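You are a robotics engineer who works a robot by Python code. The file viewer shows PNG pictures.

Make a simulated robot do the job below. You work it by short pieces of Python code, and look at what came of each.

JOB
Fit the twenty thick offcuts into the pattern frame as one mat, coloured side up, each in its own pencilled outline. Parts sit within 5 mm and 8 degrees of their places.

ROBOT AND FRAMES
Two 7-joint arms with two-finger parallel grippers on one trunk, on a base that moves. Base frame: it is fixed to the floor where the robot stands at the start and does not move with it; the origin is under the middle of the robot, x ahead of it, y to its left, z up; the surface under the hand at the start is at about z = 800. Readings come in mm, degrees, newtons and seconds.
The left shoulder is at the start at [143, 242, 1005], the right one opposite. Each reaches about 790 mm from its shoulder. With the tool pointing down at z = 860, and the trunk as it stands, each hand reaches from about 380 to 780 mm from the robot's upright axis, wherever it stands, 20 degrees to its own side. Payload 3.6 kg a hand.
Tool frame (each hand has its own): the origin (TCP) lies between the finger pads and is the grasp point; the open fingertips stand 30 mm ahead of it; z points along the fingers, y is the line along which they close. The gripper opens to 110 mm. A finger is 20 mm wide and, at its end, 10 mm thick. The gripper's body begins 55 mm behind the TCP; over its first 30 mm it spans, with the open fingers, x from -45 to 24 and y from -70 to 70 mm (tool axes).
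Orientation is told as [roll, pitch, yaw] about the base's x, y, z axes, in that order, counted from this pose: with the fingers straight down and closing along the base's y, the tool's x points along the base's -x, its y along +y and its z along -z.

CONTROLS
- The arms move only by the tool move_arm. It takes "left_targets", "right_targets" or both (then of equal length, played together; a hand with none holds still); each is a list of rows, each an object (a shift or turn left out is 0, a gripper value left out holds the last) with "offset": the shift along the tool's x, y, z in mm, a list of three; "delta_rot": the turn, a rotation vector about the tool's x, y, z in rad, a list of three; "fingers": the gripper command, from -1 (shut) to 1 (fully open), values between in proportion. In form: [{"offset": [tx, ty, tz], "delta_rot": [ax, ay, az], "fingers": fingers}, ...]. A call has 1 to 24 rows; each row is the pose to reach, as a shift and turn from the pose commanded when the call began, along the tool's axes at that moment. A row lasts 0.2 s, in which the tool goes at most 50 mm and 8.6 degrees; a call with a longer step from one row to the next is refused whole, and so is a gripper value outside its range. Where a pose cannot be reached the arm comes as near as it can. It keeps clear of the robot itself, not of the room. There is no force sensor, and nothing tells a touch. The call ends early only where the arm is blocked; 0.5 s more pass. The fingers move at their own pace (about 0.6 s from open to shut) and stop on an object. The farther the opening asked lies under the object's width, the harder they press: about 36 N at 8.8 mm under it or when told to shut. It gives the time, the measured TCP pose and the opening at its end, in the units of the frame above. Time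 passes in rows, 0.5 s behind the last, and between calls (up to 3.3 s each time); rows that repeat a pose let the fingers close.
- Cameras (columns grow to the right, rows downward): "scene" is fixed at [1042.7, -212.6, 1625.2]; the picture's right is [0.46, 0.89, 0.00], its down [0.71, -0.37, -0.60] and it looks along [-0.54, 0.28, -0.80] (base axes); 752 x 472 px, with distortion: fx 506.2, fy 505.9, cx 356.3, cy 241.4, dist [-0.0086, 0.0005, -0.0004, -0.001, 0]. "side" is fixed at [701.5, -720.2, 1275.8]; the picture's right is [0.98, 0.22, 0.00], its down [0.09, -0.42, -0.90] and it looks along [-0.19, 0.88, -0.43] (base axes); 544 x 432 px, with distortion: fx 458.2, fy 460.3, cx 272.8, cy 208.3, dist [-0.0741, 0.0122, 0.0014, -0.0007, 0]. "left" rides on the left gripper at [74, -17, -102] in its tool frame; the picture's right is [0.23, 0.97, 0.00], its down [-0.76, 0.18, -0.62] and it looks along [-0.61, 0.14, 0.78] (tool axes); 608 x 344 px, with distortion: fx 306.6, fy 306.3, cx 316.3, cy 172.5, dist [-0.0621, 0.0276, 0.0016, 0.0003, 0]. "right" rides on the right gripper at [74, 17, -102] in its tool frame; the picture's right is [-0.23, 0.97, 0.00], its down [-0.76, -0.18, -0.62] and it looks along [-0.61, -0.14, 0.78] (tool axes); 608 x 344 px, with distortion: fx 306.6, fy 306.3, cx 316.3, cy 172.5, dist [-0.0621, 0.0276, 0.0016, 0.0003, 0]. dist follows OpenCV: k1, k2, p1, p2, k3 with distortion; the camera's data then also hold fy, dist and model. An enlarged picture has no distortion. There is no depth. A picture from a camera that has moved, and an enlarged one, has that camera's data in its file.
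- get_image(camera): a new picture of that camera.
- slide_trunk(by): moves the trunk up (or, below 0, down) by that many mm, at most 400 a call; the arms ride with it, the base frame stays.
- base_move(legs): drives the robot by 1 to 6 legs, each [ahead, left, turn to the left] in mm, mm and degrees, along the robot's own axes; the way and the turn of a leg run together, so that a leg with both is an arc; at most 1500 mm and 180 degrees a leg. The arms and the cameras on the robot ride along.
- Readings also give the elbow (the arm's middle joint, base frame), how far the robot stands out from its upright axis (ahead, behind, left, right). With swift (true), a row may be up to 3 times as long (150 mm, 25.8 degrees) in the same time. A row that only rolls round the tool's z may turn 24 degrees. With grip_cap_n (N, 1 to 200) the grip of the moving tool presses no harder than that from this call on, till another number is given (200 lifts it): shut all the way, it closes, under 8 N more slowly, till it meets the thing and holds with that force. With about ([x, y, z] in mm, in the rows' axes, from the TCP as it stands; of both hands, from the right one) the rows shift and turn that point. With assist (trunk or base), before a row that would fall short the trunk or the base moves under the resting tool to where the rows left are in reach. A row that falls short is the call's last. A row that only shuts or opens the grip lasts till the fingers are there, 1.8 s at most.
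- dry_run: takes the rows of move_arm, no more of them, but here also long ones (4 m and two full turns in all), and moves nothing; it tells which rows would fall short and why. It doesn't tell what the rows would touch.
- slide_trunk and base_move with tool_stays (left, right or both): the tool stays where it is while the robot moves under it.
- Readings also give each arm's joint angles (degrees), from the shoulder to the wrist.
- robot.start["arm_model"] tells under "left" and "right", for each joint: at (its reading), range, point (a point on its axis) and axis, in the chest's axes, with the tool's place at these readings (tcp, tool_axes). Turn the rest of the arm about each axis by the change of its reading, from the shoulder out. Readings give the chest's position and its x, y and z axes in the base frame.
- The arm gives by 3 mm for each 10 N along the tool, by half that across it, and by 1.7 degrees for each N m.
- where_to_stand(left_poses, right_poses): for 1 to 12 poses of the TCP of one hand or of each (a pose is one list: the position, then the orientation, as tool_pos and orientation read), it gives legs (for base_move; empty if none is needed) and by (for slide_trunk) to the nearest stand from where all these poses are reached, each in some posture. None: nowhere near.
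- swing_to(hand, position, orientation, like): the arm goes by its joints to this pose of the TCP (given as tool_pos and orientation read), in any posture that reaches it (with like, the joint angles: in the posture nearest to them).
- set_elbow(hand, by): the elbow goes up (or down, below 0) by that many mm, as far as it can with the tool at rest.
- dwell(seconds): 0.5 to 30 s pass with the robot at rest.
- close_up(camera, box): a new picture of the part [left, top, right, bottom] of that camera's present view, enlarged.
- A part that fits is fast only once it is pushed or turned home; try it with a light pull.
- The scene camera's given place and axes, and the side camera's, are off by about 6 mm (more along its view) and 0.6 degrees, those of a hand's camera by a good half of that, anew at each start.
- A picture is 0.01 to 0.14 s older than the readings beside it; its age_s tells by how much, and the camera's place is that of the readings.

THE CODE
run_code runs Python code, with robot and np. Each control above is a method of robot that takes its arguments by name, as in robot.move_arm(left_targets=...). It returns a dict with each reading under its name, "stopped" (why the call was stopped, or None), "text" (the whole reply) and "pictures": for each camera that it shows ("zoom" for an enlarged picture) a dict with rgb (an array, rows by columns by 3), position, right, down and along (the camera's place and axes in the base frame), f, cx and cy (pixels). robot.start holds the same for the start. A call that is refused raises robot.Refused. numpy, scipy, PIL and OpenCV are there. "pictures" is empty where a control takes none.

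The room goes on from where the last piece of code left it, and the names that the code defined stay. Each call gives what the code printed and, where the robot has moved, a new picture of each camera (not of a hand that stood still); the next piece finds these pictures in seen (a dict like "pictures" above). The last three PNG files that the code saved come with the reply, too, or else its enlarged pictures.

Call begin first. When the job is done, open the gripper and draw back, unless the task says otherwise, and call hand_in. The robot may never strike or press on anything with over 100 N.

Request:
begin()

```text
The code runs in /workdir/runs/start0.
time_s: 0.0
left_tool_pos: [364.7, 191.5, 1042.0]
left_orientation: [0.0, 0.1, -0.1]
left_gripper_width: 109.9
left_joint angles: [141.7, 49.3, -73.5, 126.9, -98.9, 136.5, -144.0]
left_elbow: [327.7, 460.6, 1129.2]
right_tool_pos: [404.1, -80.2, 1066.9]
right_orientation: [0.1, 0.1, 0.0]
right_gripper_width: 110.0
right_joint angles: [149.1, 27.2, -83.8, 108.6, -92.3, 124.3, -136.3]
right_elbow: [365.5, -361.2, 1188.9]
trunk travel left (down, up): [-125.0, 638.0]
robot x, y, heading: [-3.6, -2.1, -0.4]
stands out: [463.0, 278.0, 529.0, 418.0]
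chest position: [123.5, -0.0, 1011.0]
chest axes: [[0.9384, 0.0, -0.3456], [0.0, 1.0, -0.0001], [0.3456, 0.0001, 0.9384]]
at 0 s; pictures: scene, right, left, side
```

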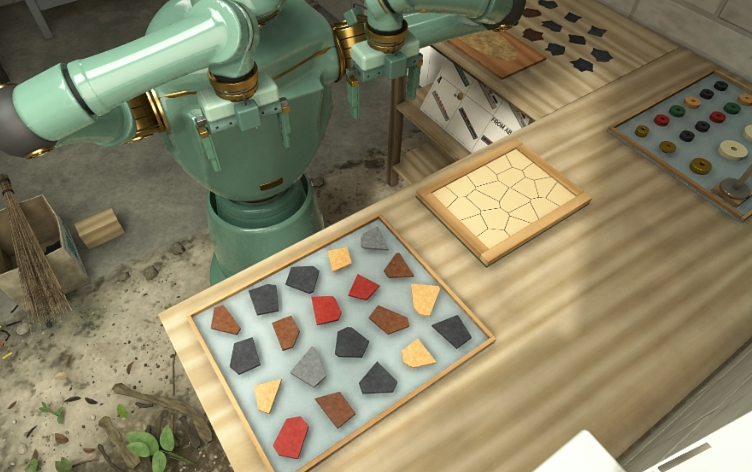

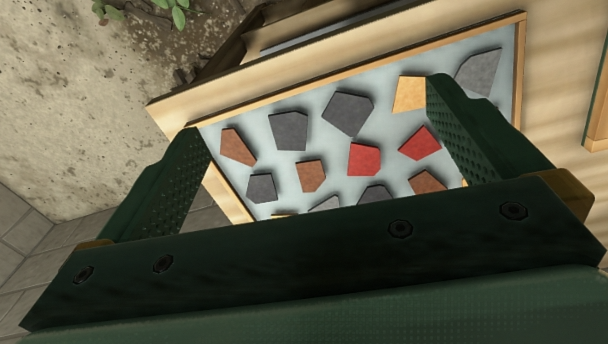

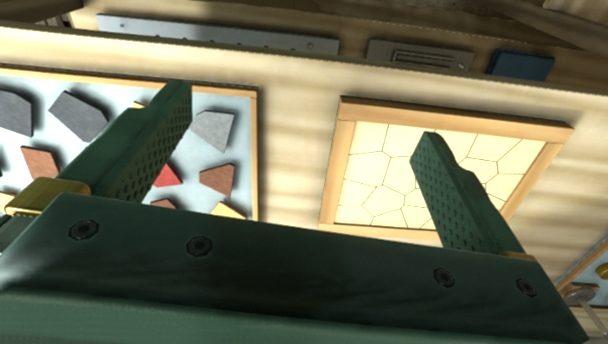

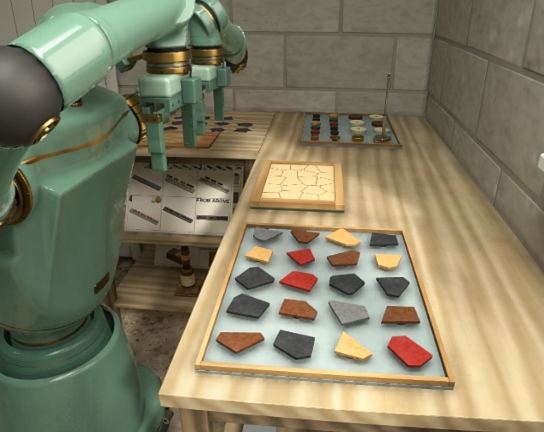

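```python
from PIL import Image
import cv2
print(robot.start.keys())
print(robot.start['arm_model'])
for k,v in robot.start['pictures'].items():
    print(k,{a:b for a,b in v.items() if a!='rgb'})
a=robot.close_up(camera='scene',box=[410,135,600,275])
print(a['text'])
z=a['pictures']['zoom'];print(z['rgb'].shape,{k:v for k,v in z.items() if k!='rgb'})
Image.fromarray(z['rgb']).save('a.png')
b=robot.close_up(camera='scene',box=[180,205,500,472])
Image.fromarray(b['pictures']['zoom']['rgb']).save('b.png')
c=robot.close_up(camera='side',box=[185,215,465,400])
Image.fromarray(c['pictures']['zoom']['rgb']).save('c.png')
```

```text
dict_keys(['stopped', 'text', 'time_s', 'left_tool_pos', 'left_orientation', 'left_gripper_width', 'left_joint angles', 'left_elbow', 'right_tool_pos', 'right_orientation', 'right_gripper_width', 'right_joint angles', 'right_elbow', 'trunk travel left (down, up)', 'robot x, y, heading', 'stands out', 'chest position', 'chest axes', 'pictures', 'arm_model'])
{'left': {'at': [141.67, 49.31, -73.47, 126.85, -98.9, 136.48, -143.98], 'range': [[-66.0, 170.0], [-23.0, 147.0], [-147.0, 147.0], [2.0, 144.0], [-164.0, 164.0], [-164.0, 164.0], [-172.0, 172.0]], 'point': [[19.2, 173.6, 0.1], [19.2, 241.6, 0.1], [57.1, 312.6, 48.0], [151.9, 460.0, 181.6], [159.7, 378.7, 233.3], [147.8, 191.7, 290.3], [166.9, 191.7, 238.7]], 'axis': [[0.0, -1.0, -0.0001], [-0.7849, -0.0001, 0.6196], [-0.4039, -0.7582, -0.5118], [0.8862, -0.1855, -0.4247], [0.0606, 0.9549, -0.2906], [0.3046, 0.7008, 0.6451], [-0.3456, 0.0001, 0.9384]], 'slides': [False, False, False, False, False, False, False], 'tcp': [213.5, 191.7, 112.0], 'tool_axes': [[-0.9384, -0.0007, -0.3456], [-0.0007, 1.0, -0.0004], [0.3456, -0.0001, -0.9384]]}, 'right': {'at': [149.06, 27.23, -83.79, 108.64, -92.31, 124.25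, -136.31], 'range': [[-66.0, 170.0], [-23.0, 147.0], [-147.0, 147.0], [2.0, 144.0], [-164.0, 164.0], [-164.0, 164.0], [-172.0, 172.0]], 'point': [[19.3, -173.7, 0.1], [19.3, -241.8, 0.1], [62.0, -284.6, 71.5], [165.8, -358.7, 251.1], [178.6, -272.5, 292.8], [176.1, -79.8, 327.8], [195.1, -79.8, 276.2]], 'axis': [[0.0, -1.0, -0.0001], [0.8581, 0.0, -0.5135], [0.4566, -0.4575, 0.763], [-0.8784, -0.0962, 0.4681], [-0.0126, 0.9838, 0.1786], [-0.3889, 0.6261, -0.6759], [0.3452, 0.0001, -0.9385]], 'slides': [False, False, False, False, False, False, False], 'tcp': [241.7, -79.8, 149.5], 'tool_axes': [[-0.9385, -0.0001, -0.3452], [-0.0001, 1.0, 0.0001], [0.3452, 0.0001, -0.9385]]}}
scene {'position': array([1042.7, -212.6, 1625.2]), 'right': array([0.4585, 0.8887, 0.    ]), 'down': array([ 0.7094, -0.366 , -0.6023]), 'along': array([-0.5353,  0.2762, -0.7983]), 'f': 506.2, 'cx': 356.3, 'cy': 241.4, 'fy': 505.9, 'dist': array([-0.0086,  0.0005, -0.0004, -0.001 ,  0.    ]), 'model': 'radial', 'age_s': 0.031}
right {'position': array([ 331.3,  -62.5, 1170.7]), 'right': array([ 2.277e-01,  9.738e-01, -8.000e-04]), 'down': array([ 0.7618, -0.1776,  0.6229]), 'along': array([ 0.6064, -0.1424, -0.7823]), 'f': 306.6, 'cx': 316.3, 'cy': 172.5, 'fy': 306.3, 'dist': array([-0.0621,  0.0276,  0.0016,  0.0003,  0.    ]), 'model': 'radial', 'age_s': 0.033}
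left {'position': array([ 289.4,  175. , 1144.7]), 'right': array([-2.266e-01,  9.740e-01, -8.000e-04]), 'down': array([0.7623, 0.1779, 0.6223]), 'along': array([ 0.6062,  0.1405, -0.7827]), 'f': 306.6, 'cx': 316.3, 'cy': 172.5, 'fy': 306.3, 'dist': array([-0.0621,  0.0276,  0.0016,  0.0003,  0.    ]), 'model': 'radial', 'age_s': 0.047}
side {'position': array([ 701.5, -720.2, 1275.8]), 'right': array([0.9766, 0.2152, 0.    ]), 'down': array([ 0.0916, -0.4157, -0.9049]), 'along': array([-0.1947,  0.8837, -0.4256]), 'f': 458.2, 'cx': 272.8, 'cy': 208.3, 'fy': 460.3, 'dist': array([-0.0741,  0.0122,  0.0014, -0.0007,  0.    ]), 'model': 'radial', 'age_s': 0.047}
3.36 times; it has an f, cx and cy of its own
(472, 752, 3) {'position': array([1042.7, -212.6, 1625.2]), 'right': array([0.4585, 0.8887, 0.    ]), 'down': array([ 0.7094, -0.366 , -0.6023]), 'along': array([-0.5353,  0.2762, -0.7983]), 'f': 1698.7, 'cx': -124.7, 'cy': 358.1, 'age_s': 0.031}
at 0 s; pictures: a.png, b.png, c.png
```

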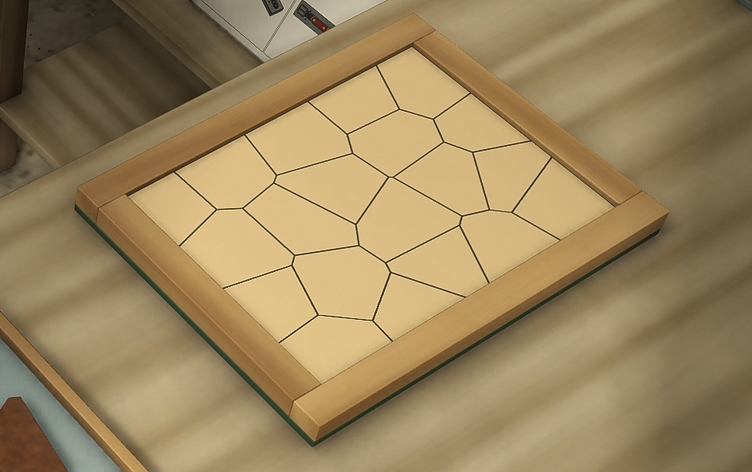

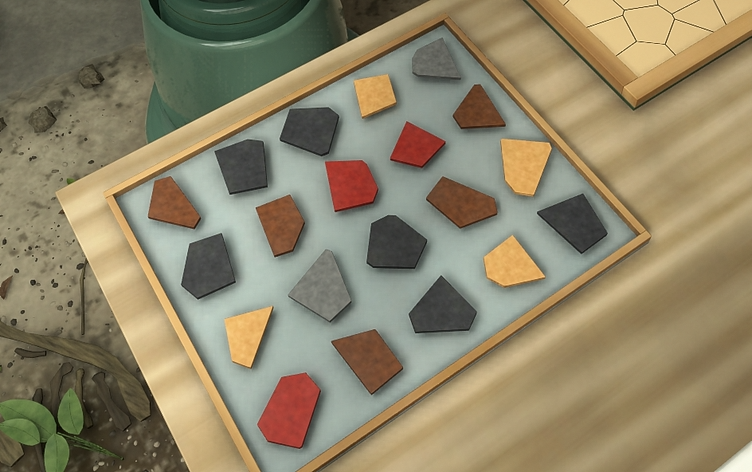

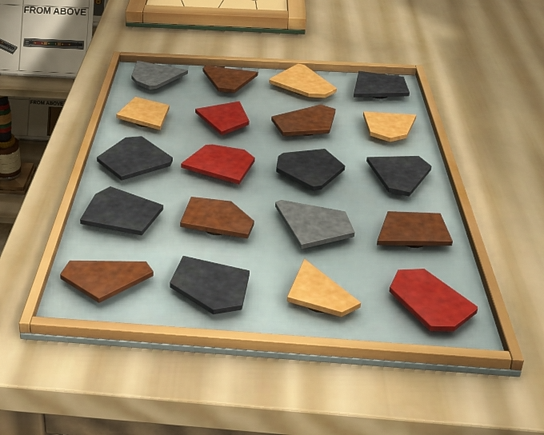

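```python
def zoom(cam,box,name=None):
    r=robot.close_up(camera=cam,box=box)
    z=r['pictures']['zoom']
    if name: Image.fromarray(z['rgb']).save(name)
    return z
z1=zoom('side',[205,305,325,390],'a.png')
z2=zoom('side',[320,290,450,390],'b.png')
z3=zoom('side',[245,150,355,220],'c.png')
```

```text
at 0 s; pictures: a.png, b.png, c.png
```

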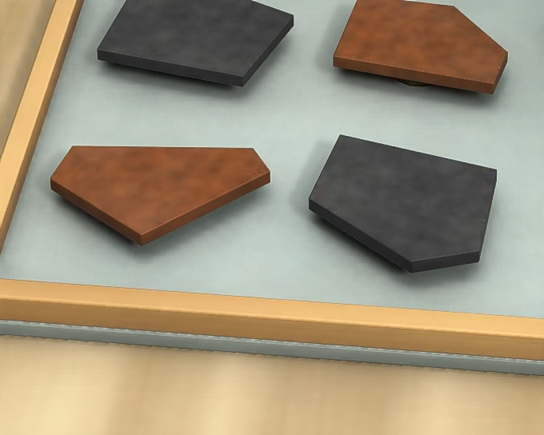

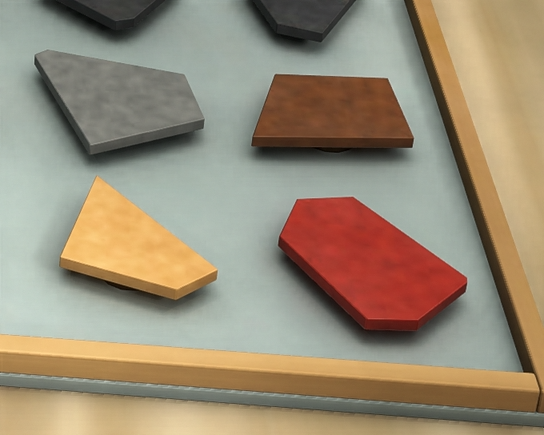

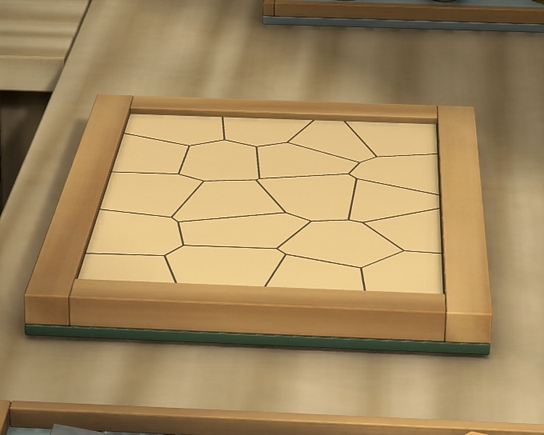

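```python
import time
from scipy.spatial.transform import Rotation as Rot
def camR(c):
    R=np.array([c['right'],c['down'],c['along']],float)
    U,S,Vt=np.linalg.svd(R);return U@Vt
def camK(c):
    return np.array([[c['f'],0,c['cx']],[0,c.get('fy',c['f']),c['cy']],[0,0,1.]])
def camD(c):
    return np.array(c['dist'],float) if 'dist' in c and c['dist'] is not None else np.zeros(5)
def proj(c,P):
    P=np.asarray(P,float);sh=P.shape[:-1]
    Q=(P.reshape(-1,3)-np.array(c['position']))@camR(c).T
    x=Q[:,0]/Q[:,2];y=Q[:,1]/Q[:,2]
    k1,k2,p1,p2,k3=camD(c);r2=x*x+y*y
    s=1+k1*r2+k2*r2*r2+k3*r2**3
    xd=x*s+2*p1*x*y+p2*(r2+2*x*x);yd=y*s+p1*(r2+2*y*y)+2*p2*x*y
    K=camK(c)
    return np.stack([K[0,0]*xd+K[0,2],K[1,1]*yd+K[1,2]],-1).reshape(sh+(2,))
def rays(c,uv):
    uv=np.asarray(uv,float).reshape(-1,1,2)
    n=cv2.undistortPointsIter(uv,camK(c),camD(c),None,None,(cv2.TERM_CRITERIA_COUNT|cv2.TERM_CRITERIA_EPS,50,1e-10)).reshape(-1,2)
    d=np.c_[n,np.ones(len(n))]@camR(c)
    return d/np.linalg.norm(d,axis=1)[:,None]
def onz(c,uv,z):
    d=rays(c,uv);p=np.array(c['position'],float)
    return p+d*((z-p[2])/d[:,2])[:,None]
def tri(obs):
    A=np.zeros((3,3));b=np.zeros(3)
    for c,uv in obs:
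        d=rays(c,[uv])[0];M=np.eye(3)-np.outer(d,d);A+=M;b+=M@np.array(c['position'])
    P=np.linalg.solve(A,b)
    return P,[float(np.linalg.norm(np.cross(P-np.array(c['position']),rays(c,[uv])[0]))) for c,uv in obs]
def ortho(c,x0,x1,y0,y1,z,s=3):
    # picture: columns along +y, rows along +x
    xs=x0+np.arange(int((x1-x0)*s))/s;ys=y0+np.arange(int((y1-y0)*s))/s
    X,Y=np.meshgrid(xs,ys,indexing='ij')
    uv=proj(c,np.stack([X,Y,np.full_like(X,z)],-1)).astype(np.float32)
    return cv2.remap(c['rgb'],uv[...,0],uv[...,1],cv2.INTER_CUBIC)
def save(n,a): Image.fromarray(a).save(n)
za=a['pictures']['zoom'];zb=b['pictures']['zoom'];zc=c['pictures']['zoom']
print('frame floor',tri([(za,(391,177)),(z3,(259,179))]))
print('frame floor',tri([(za,(292,265)),(z3,(279,248))]),tri([(za,(217,209)),(z3,(165,255))]),tri([(za,(460,226)),(z3,(349,175))]))
print('frame top outer corners',tri([(za,(78,188)),(z3,(25,294))]),tri([(za,(316,427)),(z3,(491,315))]),tri([(za,(668,213)),(z3,(475,107))]),tri([(za,(420,13)),(z3,(96,95))]))
print('piece',tri([(zb,(272,306)),(z2,(98,177))]),tri([(zb,(331,340)),(z2,(252,137))]))
print('tray corners',onz(zb,[(105,194),(447,16),(650,235)],815))
save('a.png',ortho(robot.start['pictures']['scene'],380,850,-400,480,815,1.5))
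```

```text
frame floor (array([519.68163727, 432.44762945, 818.76627401]), [4.067800342760361, 4.067800342760411])
frame floor (array([549.17658097, 331.87413229, 820.03617901]), [6.71801155283207, 6.718011552832054]) (array([490.9610062 , 316.38089157, 818.89112085]), [4.278854094422383, 4.278854094422305]) (array([569.98304071, 447.49230271, 817.77351943]), [6.888219944191062, 6.888219944191179])
frame top outer corners (array([436.77995971, 244.99359553, 822.71432925]), [4.888543540591196, 4.888543540591343]) (array([659.82628808, 269.30559989, 823.0819295 ]), [4.654758420095708, 4.654758420095429]) (array([627.44094327, 566.53155136, 822.55431715]), [4.35584249978615, 4.355842499786308]) (array([399.96034615, 550.06386571, 817.74422219]), [5.309918708324943, 5.309918708324809])
piece (array([ 693.55534594, -173.56752257,  818.90944176]), [4.75347115330898, 4.753471153308799]) (array([ 748.54394098, -137.41478503,  818.2096057 ]), [4.745955960925949, 4.745955960925897])
tray corners [[ 507.11933486 -281.93335134  815.        ]
 [ 459.20904908  145.51526878  815.        ]
 [ 801.00388137  187.26197085  815.        ]]
at 0 s; pictures: a.png
```

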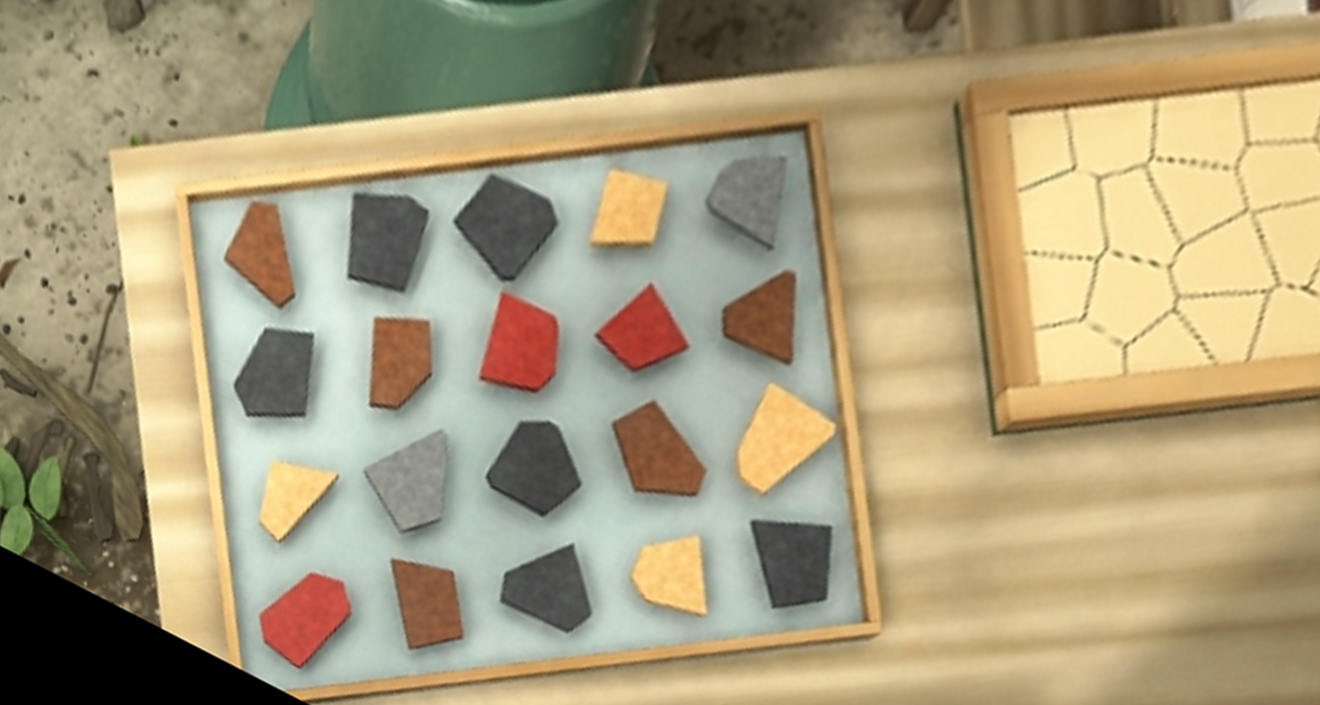

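```python
R0=np.diag([-1.,1,-1])
def ori2R(o): return Rot.from_euler('xyz',o,degrees=True).as_matrix()@R0
def R2ori(R): return Rot.from_matrix(R@R0.T).as_euler('xyz',degrees=True)
ST={'last':robot.start}
def upd(r):
    if 'left_tool_pos' in r: ST['last']=r
    return r
def pose(h,r=None):
    r=r or ST['last'];return np.array(r[h+'_tool_pos'],float),ori2R(r[h+'_orientation'])
def rows_to(p0,Rm0,way,step=40,astep=7.5):
    # way: list of (p,R,fingers or None); rows relative to p0,Rm0
    rows=[];pc,Rc=p0,Rm0
    for p,R,f in way:
        p=np.array(p,float);rv=Rot.from_matrix(Rc.T@R).as_rotvec()
        n=max(1,int(np.ceil(max(np.linalg.norm(p-pc)/step,np.degrees(np.linalg.norm(rv))/astep))))
        for i in range(1,n+1):
            pi=pc+(p-pc)*i/n;Ri=Rc@Rot.from_rotvec(rv*i/n).as_matrix()
            row={'offset':[float(v) for v in Rm0.T@(pi-p0)],'delta_rot':[float(v) for v in Rot.from_matrix(Rm0.T@Ri).as_rotvec()]}
            if f is not None: row['fingers']=float(f)
            rows.append(row)
        pc,Rc=p,R
    return rows
def brief(r,h):
    print(h,r[h+'_tool_pos'],r[h+'_orientation'],'w',r[h+'_gripper_width'],'q',r[h+'_joint angles'],'stop',r['stopped'],'t',r['time_s'])
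def goto(h,p,o,f=None,step=40,astep=7.5,show=True,**kw):
    R=ori2R(o) if np.size(o)==3 else o
    while True:
        p0,Rm0=pose(h)
        rows=rows_to(p0,Rm0,[(p,R,f)],step,astep)
        r=upd(robot.move_arm(**{h+'_targets':rows[:24]},**kw))
        if len(rows)<=24 or r['stopped']: break
    if show or r['stopped']: brief(r,h)
    return r
def dry(h,p,o):
    p0,Rm0=pose(h)
    rows=rows_to(p0,Rm0,[(p,ori2R(o),None)],200,30)
    return robot.dry_run(**{h+'_targets':rows})['text']
print(robot.where_to_stand(left_poses=[[550,-225,850,0,0,0],[793,-197,850,0,0,0],[450,520,850,0,0,0],[610,520,850,0,0,0],[470,290,850,0,0,0]])['text'])
print(robot.where_to_stand(left_poses=[[520,90,850,0,0,0],[760,130,850,0,0,0],[450,520,850,0,0,0],[610,520,850,0,0,0],[470,290,850,0,0,0]])['text'])
print(dry('left',[450,400,1020],[0,0,0]))
r=goto('left',[450,400,1020],[0,0,0])
print(r['text'])
print({k:v for k,v in r['pictures']['left'].items() if k!='rgb'})
```

```text
legs: [[150.0, -75.0, 0.0], [0.0, 0.0, -30.0]]
by: 0.0
legs: [[75.0, 0.0, 0.0]]
by: -100.0
left hand would fall short: row 2 (row 2: joint 1, 7 at its end (1 is at the shoulder); short by 108.0 mm and 0.0 degrees; another posture of the arm reaches the last pose; with assist the robot looks for a place from which the rows are in reach)
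left [409.4, 300.9, 1031.7] [0.0, 0.2, -0.1] w 109.9 q [168.3, 65.2, -112.4, 120.7, -102.6, 132.5, -173.0] stop None t 1.7
time_s: 1.7
left_tool_pos: [409.4, 300.9, 1031.7]
left_orientation: [0.0, 0.2, -0.1]
left_gripper_width: 109.9
left_joint angles: [168.3, 65.2, -112.4, 120.7, -102.6, 132.5, -173.0]
left_elbow: [235.4, 514.2, 1132.6]
left hand out of reach, approached as far as the arm can: row 4 (row 4: joint 1, 7 at its end (1 is at the shoulder); short by 32.0 mm and 0.0 degrees)
right_tool_pos: [404.2, -80.5, 1067.2]
right_orientation: [0.1, 0.1, 0.0]
right_gripper_width: 110.0
right_joint angles: [149.1, 27.3, -83.8, 108.6, -92.3, 124.3, -136.4]
right_elbow: [365.5, -361.2, 1188.9]
left joints allow a turn about the tool's z of: [0.0, -360.0]
trunk travel left (down, up): [-125.0, 638.0]
robot x, y, heading: [-3.6, -2.1, -0.4]
stands out: [463.0, 278.0, 585.0, 419.0]
chest position: [123.4, -0.0, 1010.9]
chest axes: [[0.9384, 0.0, -0.3456], [-0.0001, 1.0, -0.0001], [0.3456, 0.0001, 0.9384]]
Traceback (most recent call last):
  File "code4", line 44, in <module>
    print({k:v for k,v in r['pictures']['left'].items() if k!='rgb'})
                          ~~~~~~~~~~~~~^^^^^^^^
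KeyError: 'left'
at 2 s; pictures: scene, left, side
```

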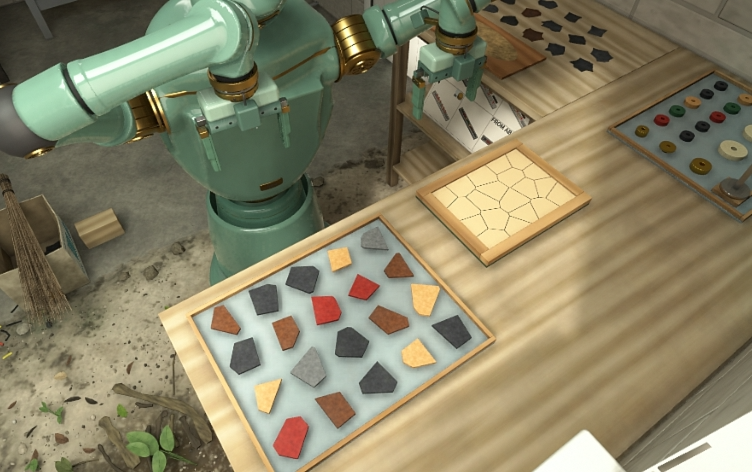

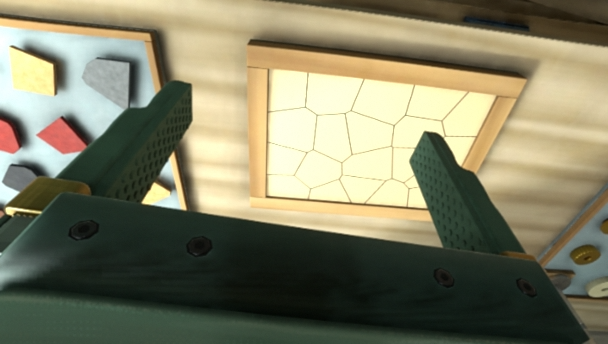

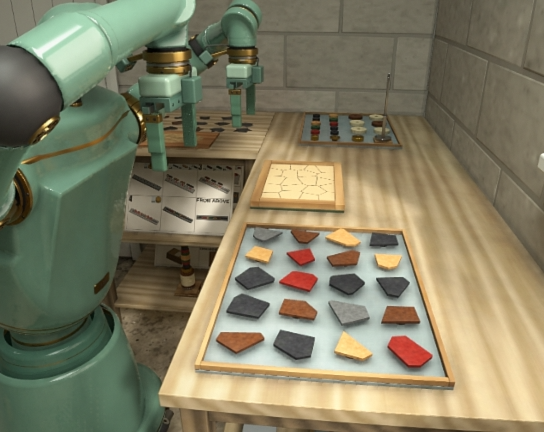

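```python
AM=robot.start['arm_model']
def fk_chest(h,q,full=False):
    m=AM[h];R=np.eye(3);t=np.zeros(3);pts=[];axs=[]
    for i in range(7):
        a=np.array(m['axis'][i]);a=a/np.linalg.norm(a);p=np.array(m['point'][i])
        pts.append(R@p+t);axs.append(R@a)
        th=np.radians(q[i]-m['at'][i]);K=np.array([[0,-a[2],a[1]],[a[2],0,-a[0]],[-a[1],a[0],0]])
        Ri=np.eye(3)+np.sin(th)*K+(1-np.cos(th))*K@K
        t=R@(p-Ri@p)+t;R=R@Ri
    P=R@np.array(m['tcp'])+t;RR=R@np.array(m['tool_axes']).T
    return (P,RR,np.array(pts),np.array(axs)) if full else (P,RR)
def chest(r=None):
    r=r or ST['last'];return np.array(r['chest position']),np.array(r['chest axes']).T
def fk(h,q,ch=None):
    c,C=ch or chest();P,R=fk_chest(h,q);return C@P+c,C@R
r=ST['last']
P,R=fk('left',r['left_joint angles']);print(P,R2ori(R),r['left_tool_pos'])
P,R,pts,axs=fk_chest('left',[0]*7,True);print(pts.round(1),axs.round(2),P.round(1),R.round(2))
im=robot.get_image(camera='left');print(im.keys(),im['text'])
print({k:v for k,v in im['pictures']['left'].items() if k!='rgb'})
z=zoom('left',[235,30,540,230],'a.png');print(z['rgb'].shape,{k:v for k,v in z.items() if k!='rgb'})
z=zoom('left',[250,50,350,110],'b.png');print(z['rgb'].shape,{k:v for k,v in z.items() if k!='rgb'})
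z=zoom('left',[140,60,240,160],'c.png');print(z['rgb'].shape,{k:v for k,v in z.items() if k!='rgb'})
```

```text
[ 407.16333726  300.64198925 1031.27638492] [-0.12730001  0.01979627  0.06911979] [409.4, 300.9, 1031.7]
[[ 1.920e+01  1.736e+02  1.000e-01]
 [ 1.920e+01  2.416e+02  1.000e-01]
 [ 1.920e+01  2.416e+02 -9.350e+01]
 [ 4.850e+01  2.417e+02 -3.120e+02]
 [ 1.950e+01  2.416e+02 -4.042e+02]
 [ 1.960e+01  2.416e+02 -6.000e+02]
 [ 1.960e+01  2.415e+02 -6.550e+02]] [[ 0.   -1.   -0.  ]
 [ 1.   -0.    0.  ]
 [-0.   -0.    1.  ]
 [ 0.   -1.   -0.  ]
 [-0.   -0.    1.  ]
 [-0.   -0.87  0.5 ]
 [-0.   -0.    1.  ]] [  19.7  241.5 -790. ] [[-1. -0.  0.]
 [ 0.  1.  0.]
 [-0. -0. -1.]]
dict_keys(['stopped', 'text', 'taken', 'pictures']) taken
{'position': array([ 334. ,  285. , 1132.4]), 'right': array([-2.271e-01,  9.738e-01, -1.000e-04]), 'down': array([0.7623, 0.1779, 0.6223]), 'along': array([ 0.606 ,  0.1413, -0.7827]), 'f': 306.6, 'cx': 316.3, 'cy': 172.5, 'fy': 306.3, 'dist': array([-0.0621,  0.0276,  0.0016,  0.0003,  0.    ]), 'model': 'radial', 'age_s': 0.021}
(346, 608, 3) {'position': array([ 334. ,  285. , 1132.4]), 'right': array([-2.271e-01,  9.738e-01, -1.000e-04]), 'down': array([0.7623, 0.1779, 0.6223]), 'along': array([ 0.606 ,  0.1413, -0.7827]), 'f': 512.6, 'cx': 179.7, 'cy': 247.2, 'age_s': 0.021}
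(346, 608, 3) {'position': array([ 334. ,  285. , 1132.4]), 'right': array([-2.271e-01,  9.738e-01, -1.000e-04]), 'down': array([0.7623, 0.1779, 0.6223]), 'along': array([ 0.606 ,  0.1413, -0.7827]), 'f': 1720.4, 'cx': 396.9, 'cy': 697.9, 'age_s': 0.021}
(346, 608, 3) {'position': array([ 334. ,  285. , 1132.4]), 'right': array([-2.271e-01,  9.738e-01, -1.000e-04]), 'down': array([0.7623, 0.1779, 0.6223]), 'along': array([ 0.606 ,  0.1413, -0.7827]), 'f': 1026.5, 'cx': 735.0, 'cy': 387.6, 'age_s': 0.021}
at 2 s; pictures: a.png, b.png, c.png
```

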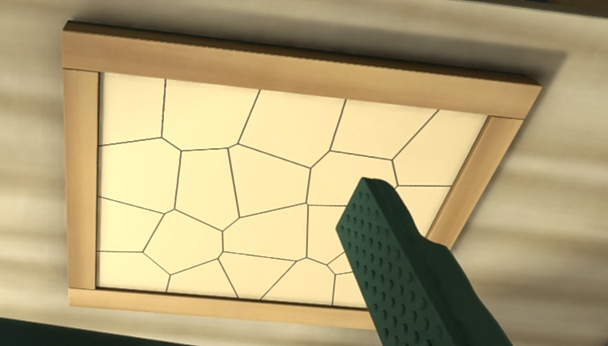

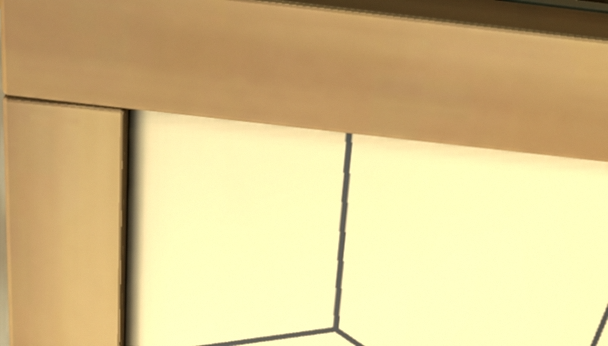

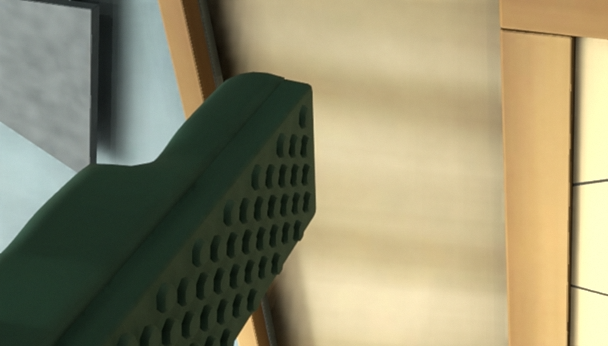

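```python
for i in range(3):
    r=upd(robot.slide_trunk(by=70))
    print(r['chest position'],r['chest axes'],r['left_tool_pos'],r['left_orientation'],r['right_tool_pos'],r['stands out'],r['stopped'],r['trunk travel left (down, up)'],r['robot x, y, heading'])
    P,R=fk('left',r['left_joint angles']);print(P,R2ori(R))
```

```text
[94.8, 1.1, 1079.4] [[0.9653, -0.0001, -0.261], [0.0, 1.0, -0.0003], [0.261, 0.0002, 0.9653]] [409.5, 302.3, 1098.2] [-0.3, 0.0, 0.4] [404.3, -80.3, 1136.7] [463.0, 278.0, 575.0, 412.0] None [-195.0, 568.0] [-3.4, -2.1, -0.4]
[ 408.50988674  302.31442701 1098.52899153] [-0.25922255  0.04331805  0.54418205]
[66.4, 0.4, 1150.4] [[0.9831, -0.0001, -0.1828], [0.0, 1.0, -0.0002], [0.1828, 0.0002, 0.9831]] [388.7, 301.6, 1184.4] [-0.1, -3.0, 0.7] [406.4, -79.6, 1205.9] [463.0, 278.0, 570.0, 407.0] None [-265.0, 498.0] [-3.5, -2.1, -0.4]
[ 388.39868953  302.16565654 1184.92208816] [-0.23210219 -3.08874052  0.69287122]
[42.7, 0.2, 1222.3] [[0.9929, -0.0001, -0.1193], [0.0, 1.0, -0.0001], [0.1193, 0.0001, 0.9929]] [380.7, 300.9, 1261.3] [-0.2, -4.9, 0.9] [404.4, -79.1, 1277.4] [461.0, 278.0, 560.0, 403.0] None [-335.0, 428.0] [-3.6, -2.1, -0.4]
[ 378.18442068  300.65420315 1264.05705804] [-0.21523198 -4.98944147  0.9844391 ]
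at 6 s; pictures: scene, right, left, side
```

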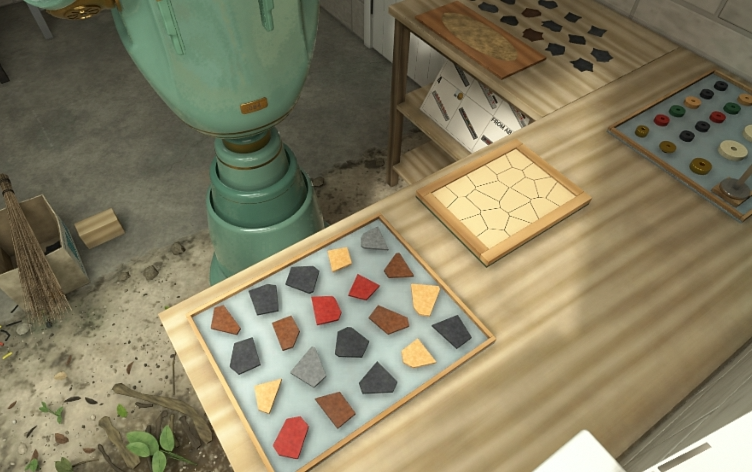

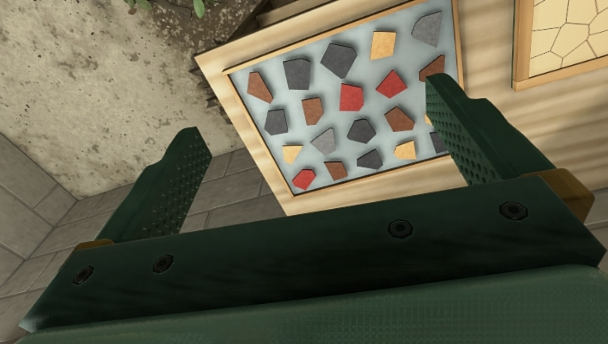

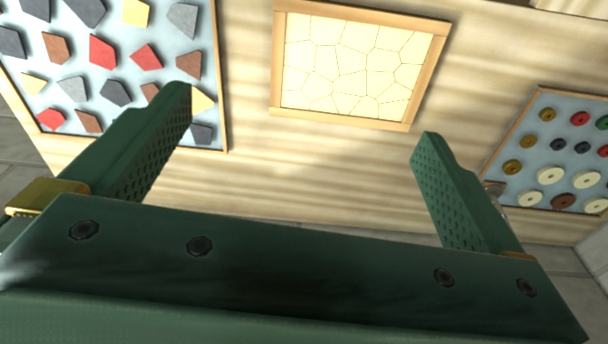

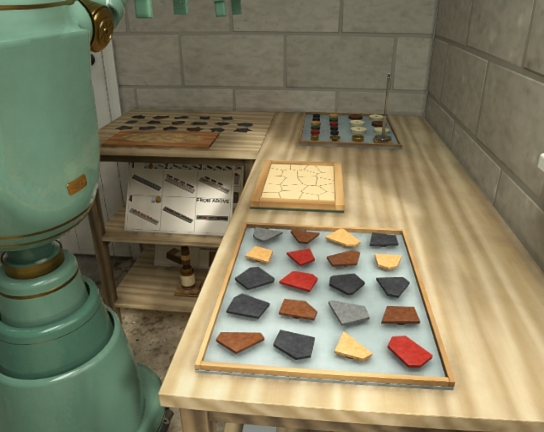

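```python
def rx(a):
    a=np.asarray(a,float);c,s=np.cos(a),np.sin(a);o=np.zeros_like(a);l=o+1
    return np.stack([np.stack([l,o,o],-1),np.stack([o,c,-s],-1),np.stack([o,s,c],-1)],-2)
def ry(a):
    a=np.asarray(a,float);c,s=np.cos(a),np.sin(a);o=np.zeros_like(a);l=o+1
    return np.stack([np.stack([c,o,s],-1),np.stack([o,l,o],-1),np.stack([-s,o,c],-1)],-2)
def rz(a):
    a=np.asarray(a,float);c,s=np.cos(a),np.sin(a);o=np.zeros_like(a);l=o+1
    return np.stack([np.stack([c,-s,o],-1),np.stack([s,c,o],-1),np.stack([o,o,l],-1)],-2)
SH=np.array([19.3,241.6,0.]);EL=np.array([29.2,0,-312.]);FW=np.array([-29.0,0,-288.])
A6=np.array([0,-np.sqrt(3)/2,0.5]);RNG=np.array(AM['left']['range'])
q4g=np.radians(np.linspace(11.2,150,800));d4=np.linalg.norm(EL+ry(-q4g)@FW,axis=1)
def wrap(a): return (a+180)%360-180
def ikL(p,R,ch=None,n=180):
    c,C=ch or chest();P=C.T@(np.array(p,float)-c);Rc=C.T@R
    W=P-190*Rc[:,2]-SH;d=np.linalg.norm(W)
    if d>d4.max() or d<d4.min(): return np.zeros((0,7)),np.zeros((0,3))
    q4=np.interp(-d,-d4,q4g);w0=EL+ry(-q4)@FW
    u=W/d;Ra=Rot.align_vectors([u],[w0/np.linalg.norm(w0)])[0].as_matrix()
    ps=np.linspace(0,2*np.pi,n,endpoint=False);Ru=Rot.from_rotvec(ps[:,None]*u).as_matrix()@Ra
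    e=Rot.from_matrix(Ru).as_euler('YXZ');out=[];els=[]
    for br in (0,1):
        q1,q2,q3=(-e[:,0],e[:,1],e[:,2]) if br==0 else (-(e[:,0]+np.pi),np.pi-e[:,1],e[:,2]+np.pi)
        Rw=np.swapaxes(Ru@ry(-q4),1,2)@Rc@R0
        cz=(Rw[:,2,2]-0.25)/0.75;ok=np.abs(cz)<=1
        for sg in (1,-1):
            q6=sg*np.arccos(np.clip(cz,-1,1));R6=Rot.from_rotvec(q6[:,None]*A6).as_matrix()
            q5=np.arctan2(Rw[:,1,2],Rw[:,0,2])-np.arctan2(R6[:,1,2],R6[:,0,2])
            R7=np.swapaxes(rz(q5)@R6,1,2)@Rw;q7=np.arctan2(R7[:,1,0],R7[:,0,0])
            Q=wrap(np.degrees(np.c_[q1,q2,q3,np.full(n,q4),q5,q6,q7]))
            g=ok&np.all((Q[:,:6]>=RNG[:6,0])&(Q[:,:6]<=RNG[:6,1]),1)
            out.append(Q[g]);els.append(((Ru@EL+SH)@C.T+c)[g])
    return np.vstack(out),np.vstack(els)
def margin(Q,k=6): return np.minimum(Q[:,:k]-RNG[:k,0],RNG[:k,1]-Q[:,:k]).min(1)
p,R=pose('left');Q,E=ikL(p,R);q=np.array(ST['last']['left_joint angles']);i=np.abs(Q-q).sum(1).argmin();print(Q[i].round(1),q,E[i],ST['last']['left_elbow'])
def mkch(x,z,pitch,bx=0,by=0,hd=0):
    Rb=rz(np.radians(hd));return Rb@np.array([x,0,z])+[bx,by,0],Rb@ry(np.radians(pitch))
TR={0:(123.5,1011,20.2),70:(94.8,1079.4,15.1),140:(66.4,1150.4,10.5),210:(42.7,1222.3,6.85)}
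for t in TR:
  for zz in (850,930):
    print('trunk',t,'z',zz,' cols y=-200..600')
    for x in range(400,800,60):
        s=''
        for y in range(-200,601,100):
            Q,E=ikL([x,y,zz],R0,mkch(*TR[t]))
            g=(Q[:,5]>0)&(E[:,2]>930)&(Q[:,4]<0)
            if g.any():
                m=margin(Q[g]);qq=Q[g][m.argmax()];s+=' %3d/%4d'%(m.max(),qq[6])
            else: s+='    --   '
        print(x,s)
```

```text
[ 169.7   53.5 -135.9  111.8  -89.   111.4 -172.3] [ 169.7   53.9 -135.2  112.   -89.5  112.4 -172.3] [ 141.55337348  480.62616707 1406.54319538] [139.9, 480.6, 1407.4]
trunk 0 z 850  cols y=-200..600
400     --     18/-108  25/-121  11/-136   4/-151   5/-173  13/ 160  27/ 152  44/ 141
460     --     18/-121  36/-124  23/-140  17/-157  18/-176  25/ 170  38/ 158  48/ 142
520     --     17/-134  35/-133  37/-141  31/-156  32/-170  38/ 174  40/ 161  39/ 141
580     --     12/-149  31/-146  48/-148  47/-157  45/-172  43/ 171  42/ 152  43/ 130
640     --       --     24/-161  41/-162  47/-168  46/ 179  45/ 163  44/ 144    --   
700     --       --       --     30/ 179  44/ 176  47/ 166  39/ 148    --       --   
760     --       --       --       --       --       --       --       --       --   
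trunk 0 z 930  cols y=-200..600
400     --     18/-112  29/-122  16/-135   9/-153  10/-176  17/ 162  31/ 148  41/ 133
460     --     18/-125  36/-125  27/-142  21/-157  22/-175  29/ 168  42/ 153  43/ 133
520     --     16/-139  34/-138  41/-146  35/-159  35/-174  34/ 165  39/ 150  38/ 129
580     --     10/-156  30/-152  44/-156  43/-166  40/ 178  38/ 161  36/ 142  36/ 120
640     --       --     22/-168  39/-170  43/-177  42/ 170  40/ 155  40/ 134    --   
700     --       --       --     26/ 170  41/ 167  43/ 157  31/ 137    --       --   
760     --       --       --       --       --       --       --       --       --   
trunk 70 z 850  cols y=-200..600
400     --     18/-116  30/-116  17/-132  10/-153  11/-172  18/ 173  32/ 164  49/ 148
460     --     18/-127  36/-125  29/-133  23/-150  24/-167  31/ 179  42/ 170  43/ 144
520     --     15/-139  34/-137  44/-138  38/-150  39/-164  44/-179  44/ 161  47/ 140
580     --      7/-155  28/-150  45/-150  45/-157  45/-171  45/ 173  46/ 155  33/ 126
640     --       --     18/-166  37/-166  46/-170  46/ 178  47/ 163  34/ 139    --   
700     --       --       --       --     33/ 168  32/ 157    --       --       --   
760     --       --       --       --       --       --       --       --       --   
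trunk 70 z 930  cols y=-200..600
400     --     18/-114  30/-123  17/-139  10/-162  11/ 178  19/ 164  33/ 154  47/ 141
460     --     18/-127  36/-127  30/-140  24/-157  24/-173  31/ 172  45/ 159  45/ 140
520     --     15/-141  34/-140  44/-144  38/-157  39/-171  43/ 173  41/ 154  40/ 133
580     --      7/-159  28/-153  45/-155  48/-163  46/-176  44/ 167  42/ 149  32/ 121
640     --       --     18/-171  37/-171  47/-175  46/ 173  45/ 157  34/ 134    --   
700     --       --       --       --     32/ 163  31/ 152    --       --       --   
760     --       --       --       --       --       --       --       --       --   
trunk 140 z 850  cols y=-200..600
400     --     18/-124  35/-113  26/-123  20/-141  20/-158  28/-174  41/ 170  49/ 151
460     --     16/-133  34/-126  39/-128  33/-141  34/-157  41/-172  46/ 168  51/ 147
520     --     11/-146  31/-141  43/-140  42/-149  42/-162  45/-178  48/ 162  45/ 137
580     --       --     23/-156  40/-154  45/-160  46/-172  47/ 172  48/ 151    --   
640     --       --       --     28/-173  43/-176  48/ 173  35/ 154    --       --   
700     --       --       --       --       --       --       --       --       --   
760     --       --       --       --       --       --       --       --       --   
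trunk 140 z 930  cols y=-200..600
400     --     18/-121  35/-119  22/-133  16/-152  17/-171  24/ 174  38/ 163  51/ 147
460     --     17/-132  35/-130  36/-136  30/-150  30/-165  37/ 179  43/ 163  45/ 142
520     --     12/-146  32/-144  46/-143  45/-153  44/-167  44/ 177  45/ 158  47/ 136
580     --       --     25/-157  42/-157  46/-164  46/-175  46/ 169  47/ 149    --   
640     --       --       --     31/-174  45/-178  47/ 171  42/ 154    --       --   
700     --       --       --       --       --       --       --       --       --   
760     --       --       --       --       --       --       --       --       --   
trunk 210 z 850  cols y=-200..600
400     --     16/-128  33/-116  34/-118  32/-129  32/-145  39/-163  47/ 175  56/ 152
460     --     12/-140  31/-132  38/-131  37/-139  40/-153  44/-171  50/ 168  49/ 143
520     --       --     25/-148  41/-144  42/-151  44/-164  47/ 179  52/ 159    --   
580     --       --     10/-168  33/-163  46/-166  48/-177  46/ 165    --       --   
640     --       --       --       --       --       --       --       --       --   
700     --       --       --       --       --       --       --       --       --   
760     --       --       --       --       --       --       --       --       --   
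trunk 210 z 930  cols y=-200..600
400     --     18/-127  35/-118  30/-125  24/-142  25/-159  32/-173  44/ 170  50/ 149
460     --     15/-137  33/-133  42/-132  39/-143  39/-158  44/-174  47/ 166  50/ 144
520     --      7/-151  28/-147  44/-145  44/-153  44/-166  46/ 178  48/ 159  32/ 129
580     --       --     18/-163  37/-162  46/-165  47/-177  48/ 167  34/ 142    --   
640     --       --       --       --     34/ 172  33/ 161    --       --       --   
700     --       --       --       --       --       --       --       --       --   
760     --       --       --       --       --       --       --       --       --
at 6 s; pictures: none, as the robot has not moved
```

```python
sc=robot.get_image(camera='scene')['pictures']['scene']
save('a.png',ortho(sc,-700,700,-800,1000,0,0.5))
print('table edge',onz(sc,[(159,315),(420,182),(680,47)],800))
print('side table',onz(sc,[(388,5),(536,122)],800))
r=upd(robot.slide_trunk(by=-210));brief(r,'left');brief(r,'right');print(r['chest position'],r['trunk travel left (down, up)'])
print(dry('right',[330,-330,1080],[0,0,-60]))
print(dry('right',[360,-200,1080],[0,0,0]))
```

```text
table edge [[ 473.90407089 -327.76909348  800.        ]
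 [ 406.53828398  276.34295773  800.        ]
 [ 292.62066    1231.10100044  800.        ]]
side table [[-297.0414754   591.81855452  800.        ]
 [ 363.50725442  641.74007623  800.        ]]
left [377.8, 300.9, 1052.6] [0.1, -4.8, 1.0] w 109.9 q [166.5, 68.8, -100.5, 125.3, -106.9, 141.1, -172.4] stop None t 9.1
right [404.9, -79.0, 1067.9] [-0.1, 0.0, -0.1] w 110.0 q [148.9, 27.1, -83.8, 108.6, -92.5, 124.3, -136.2] stop None t 9.1
[123.8, 0.1, 1013.1] [-125.0, 638.0]
right hand would fall short: row 2 (row 2: joint 1, 6 at its end (1 is at the shoulder); short by 16.0 mm and 3.0 degrees; another posture of the arm reaches the last pose; with assist the robot looks for a place from which the rows are in reach)
every row is in reach
at 9 s; pictures: scene, right, left, side, a.png
```

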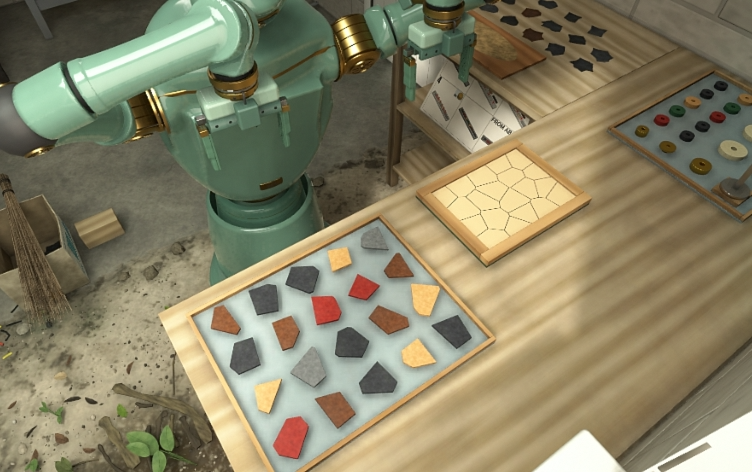

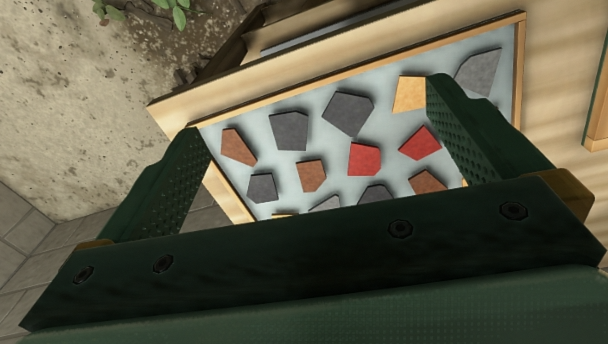

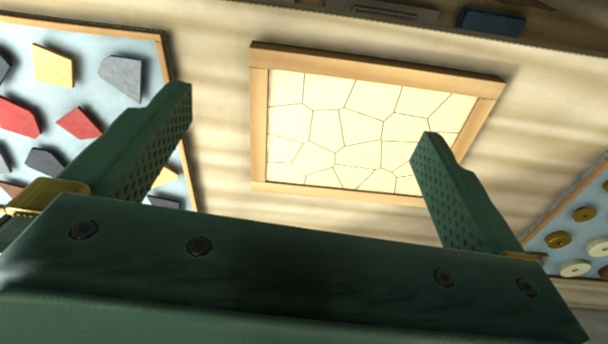

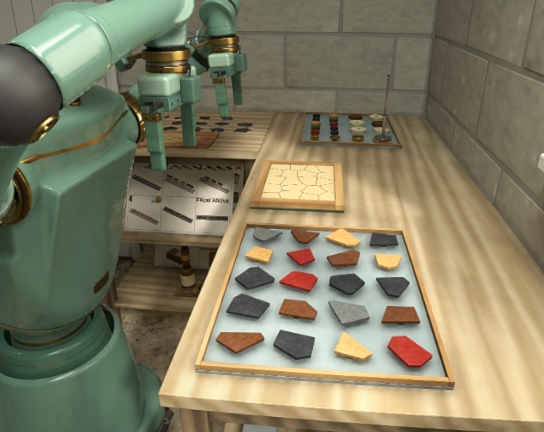

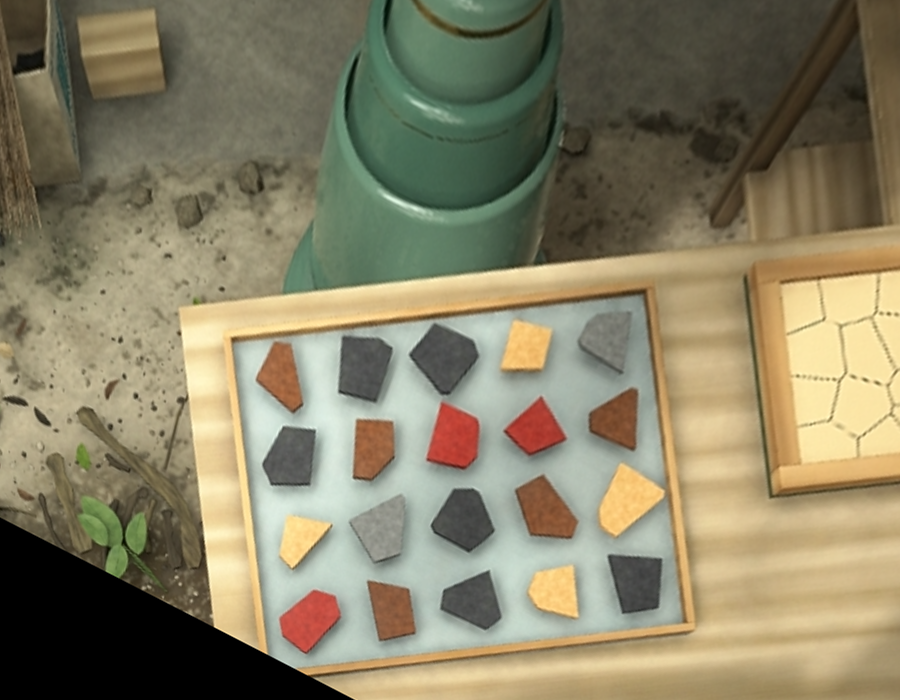

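```python
for o in ([0,0,0],[0,0,-30],[0,0,-60]):
    print(o,dry('right',[420,-420,1100],o))
for o in ([0,0,30],[0,0,60]):
    print(o,dry('left',[500,350,1000],o))
```

```text
[0, 0, 0] right hand would fall short: row 2 (row 2: joint 1, 7 at its end (1 is at the shoulder); short by 157.0 mm and 0.0 degrees; another posture of the arm reaches the last pose; with assist the robot looks for a place from which the rows are in reach)
[0, 0, -30] right hand would fall short: row 2 (row 2: joint 1, 7 at its end (1 is at the shoulder); short by 93.0 mm and 8.0 degrees; another posture of the arm reaches the last pose; with assist the robot looks for a place from which the rows are in reach)
[0, 0, -60] right hand would fall short: row 2 (row 2: joint 1, 6 at its end (1 is at the shoulder); short by 65.0 mm and 11.0 degrees; another posture of the arm reaches the last pose; with assist the robot looks for a place from which the rows are in reach)
[0, 0, 30] every row is in reach
[0, 0, 60] every row is in reach
at 9 s; pictures: scene, side
```

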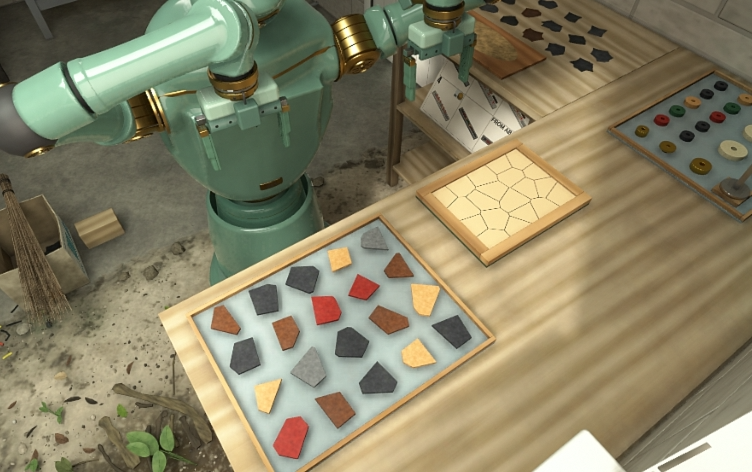

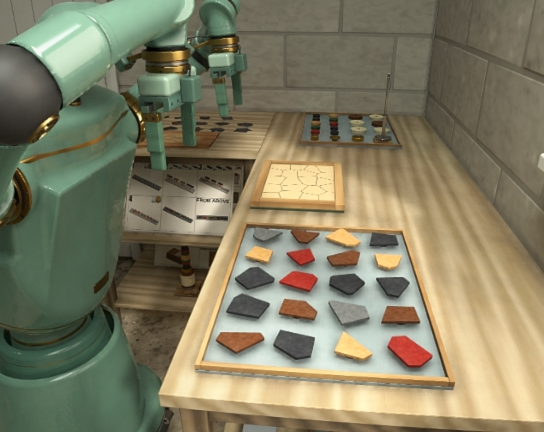

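```python
try:
    r=upd(robot.swing_to(hand='right',position=[450,-450,1080],orientation=[0,0,-90]));brief(r,'right');print(r['right_elbow'])
except robot.Refused as e: print(e)
r=goto('left',[520,350,1000],[0,0,45]);print(r['text'])
r=goto('left',[520,350,1000],[0,0,45])
```

```text
right [449.8, -450.0, 1080.3] [0.2, 0.0, -90.0] w 110.0 q [12.9, 118.0, 32.1, 93.0, -113.6, 140.6, -126.1] stop None t 13.7
[187.2, -512.5, 1157.8]
left [519.6, 350.4, 999.5] [-0.3, 0.0, 44.9] w 109.9 q [146.9, 61.4, -103.5, 99.5, -118.8, 133.4, -145.5] stop None t 15.8
time_s: 15.8
left_tool_pos: [519.6, 350.4, 999.5]
left_orientation: [-0.3, 0.0, 44.9]
left_gripper_width: 109.9
left_joint angles: [146.9, 61.4, -103.5, 99.5, -118.8, 133.4, -145.5]
left_elbow: [286.9, 500.8, 1105.2]
right_tool_pos: [450.0, -450.0, 1080.2]
right_orientation: [0.2, 0.1, -90.0]
right_gripper_width: 110.0
right_joint angles: [13.1, 118.0, 32.0, 93.0, -113.5, 140.6, -126.1]
right_elbow: [187.2, -512.5, 1157.8]
left joints allow a turn about the tool's z of: [30.0, -330.0]
trunk travel left (down, up): [-125.0, 638.0]
robot x, y, heading: [-3.6, -2.1, -0.4]
stands out: [577.0, 278.0, 572.0, 582.0]
chest position: [125.2, -0.6, 1010.4]
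chest axes: [[0.9379, 0.0, -0.3468], [0.0, 1.0, 0.0001], [0.3468, -0.0001, 0.9379]]
left [520.4, 349.5, 1000.5] [-0.3, 0.0, 44.9] w 109.9 q [147.0, 61.2, -103.5, 99.4, -118.8, 133.6, -145.5] stop None t 16.3
at 16 s; pictures: scene, right, left, side
```

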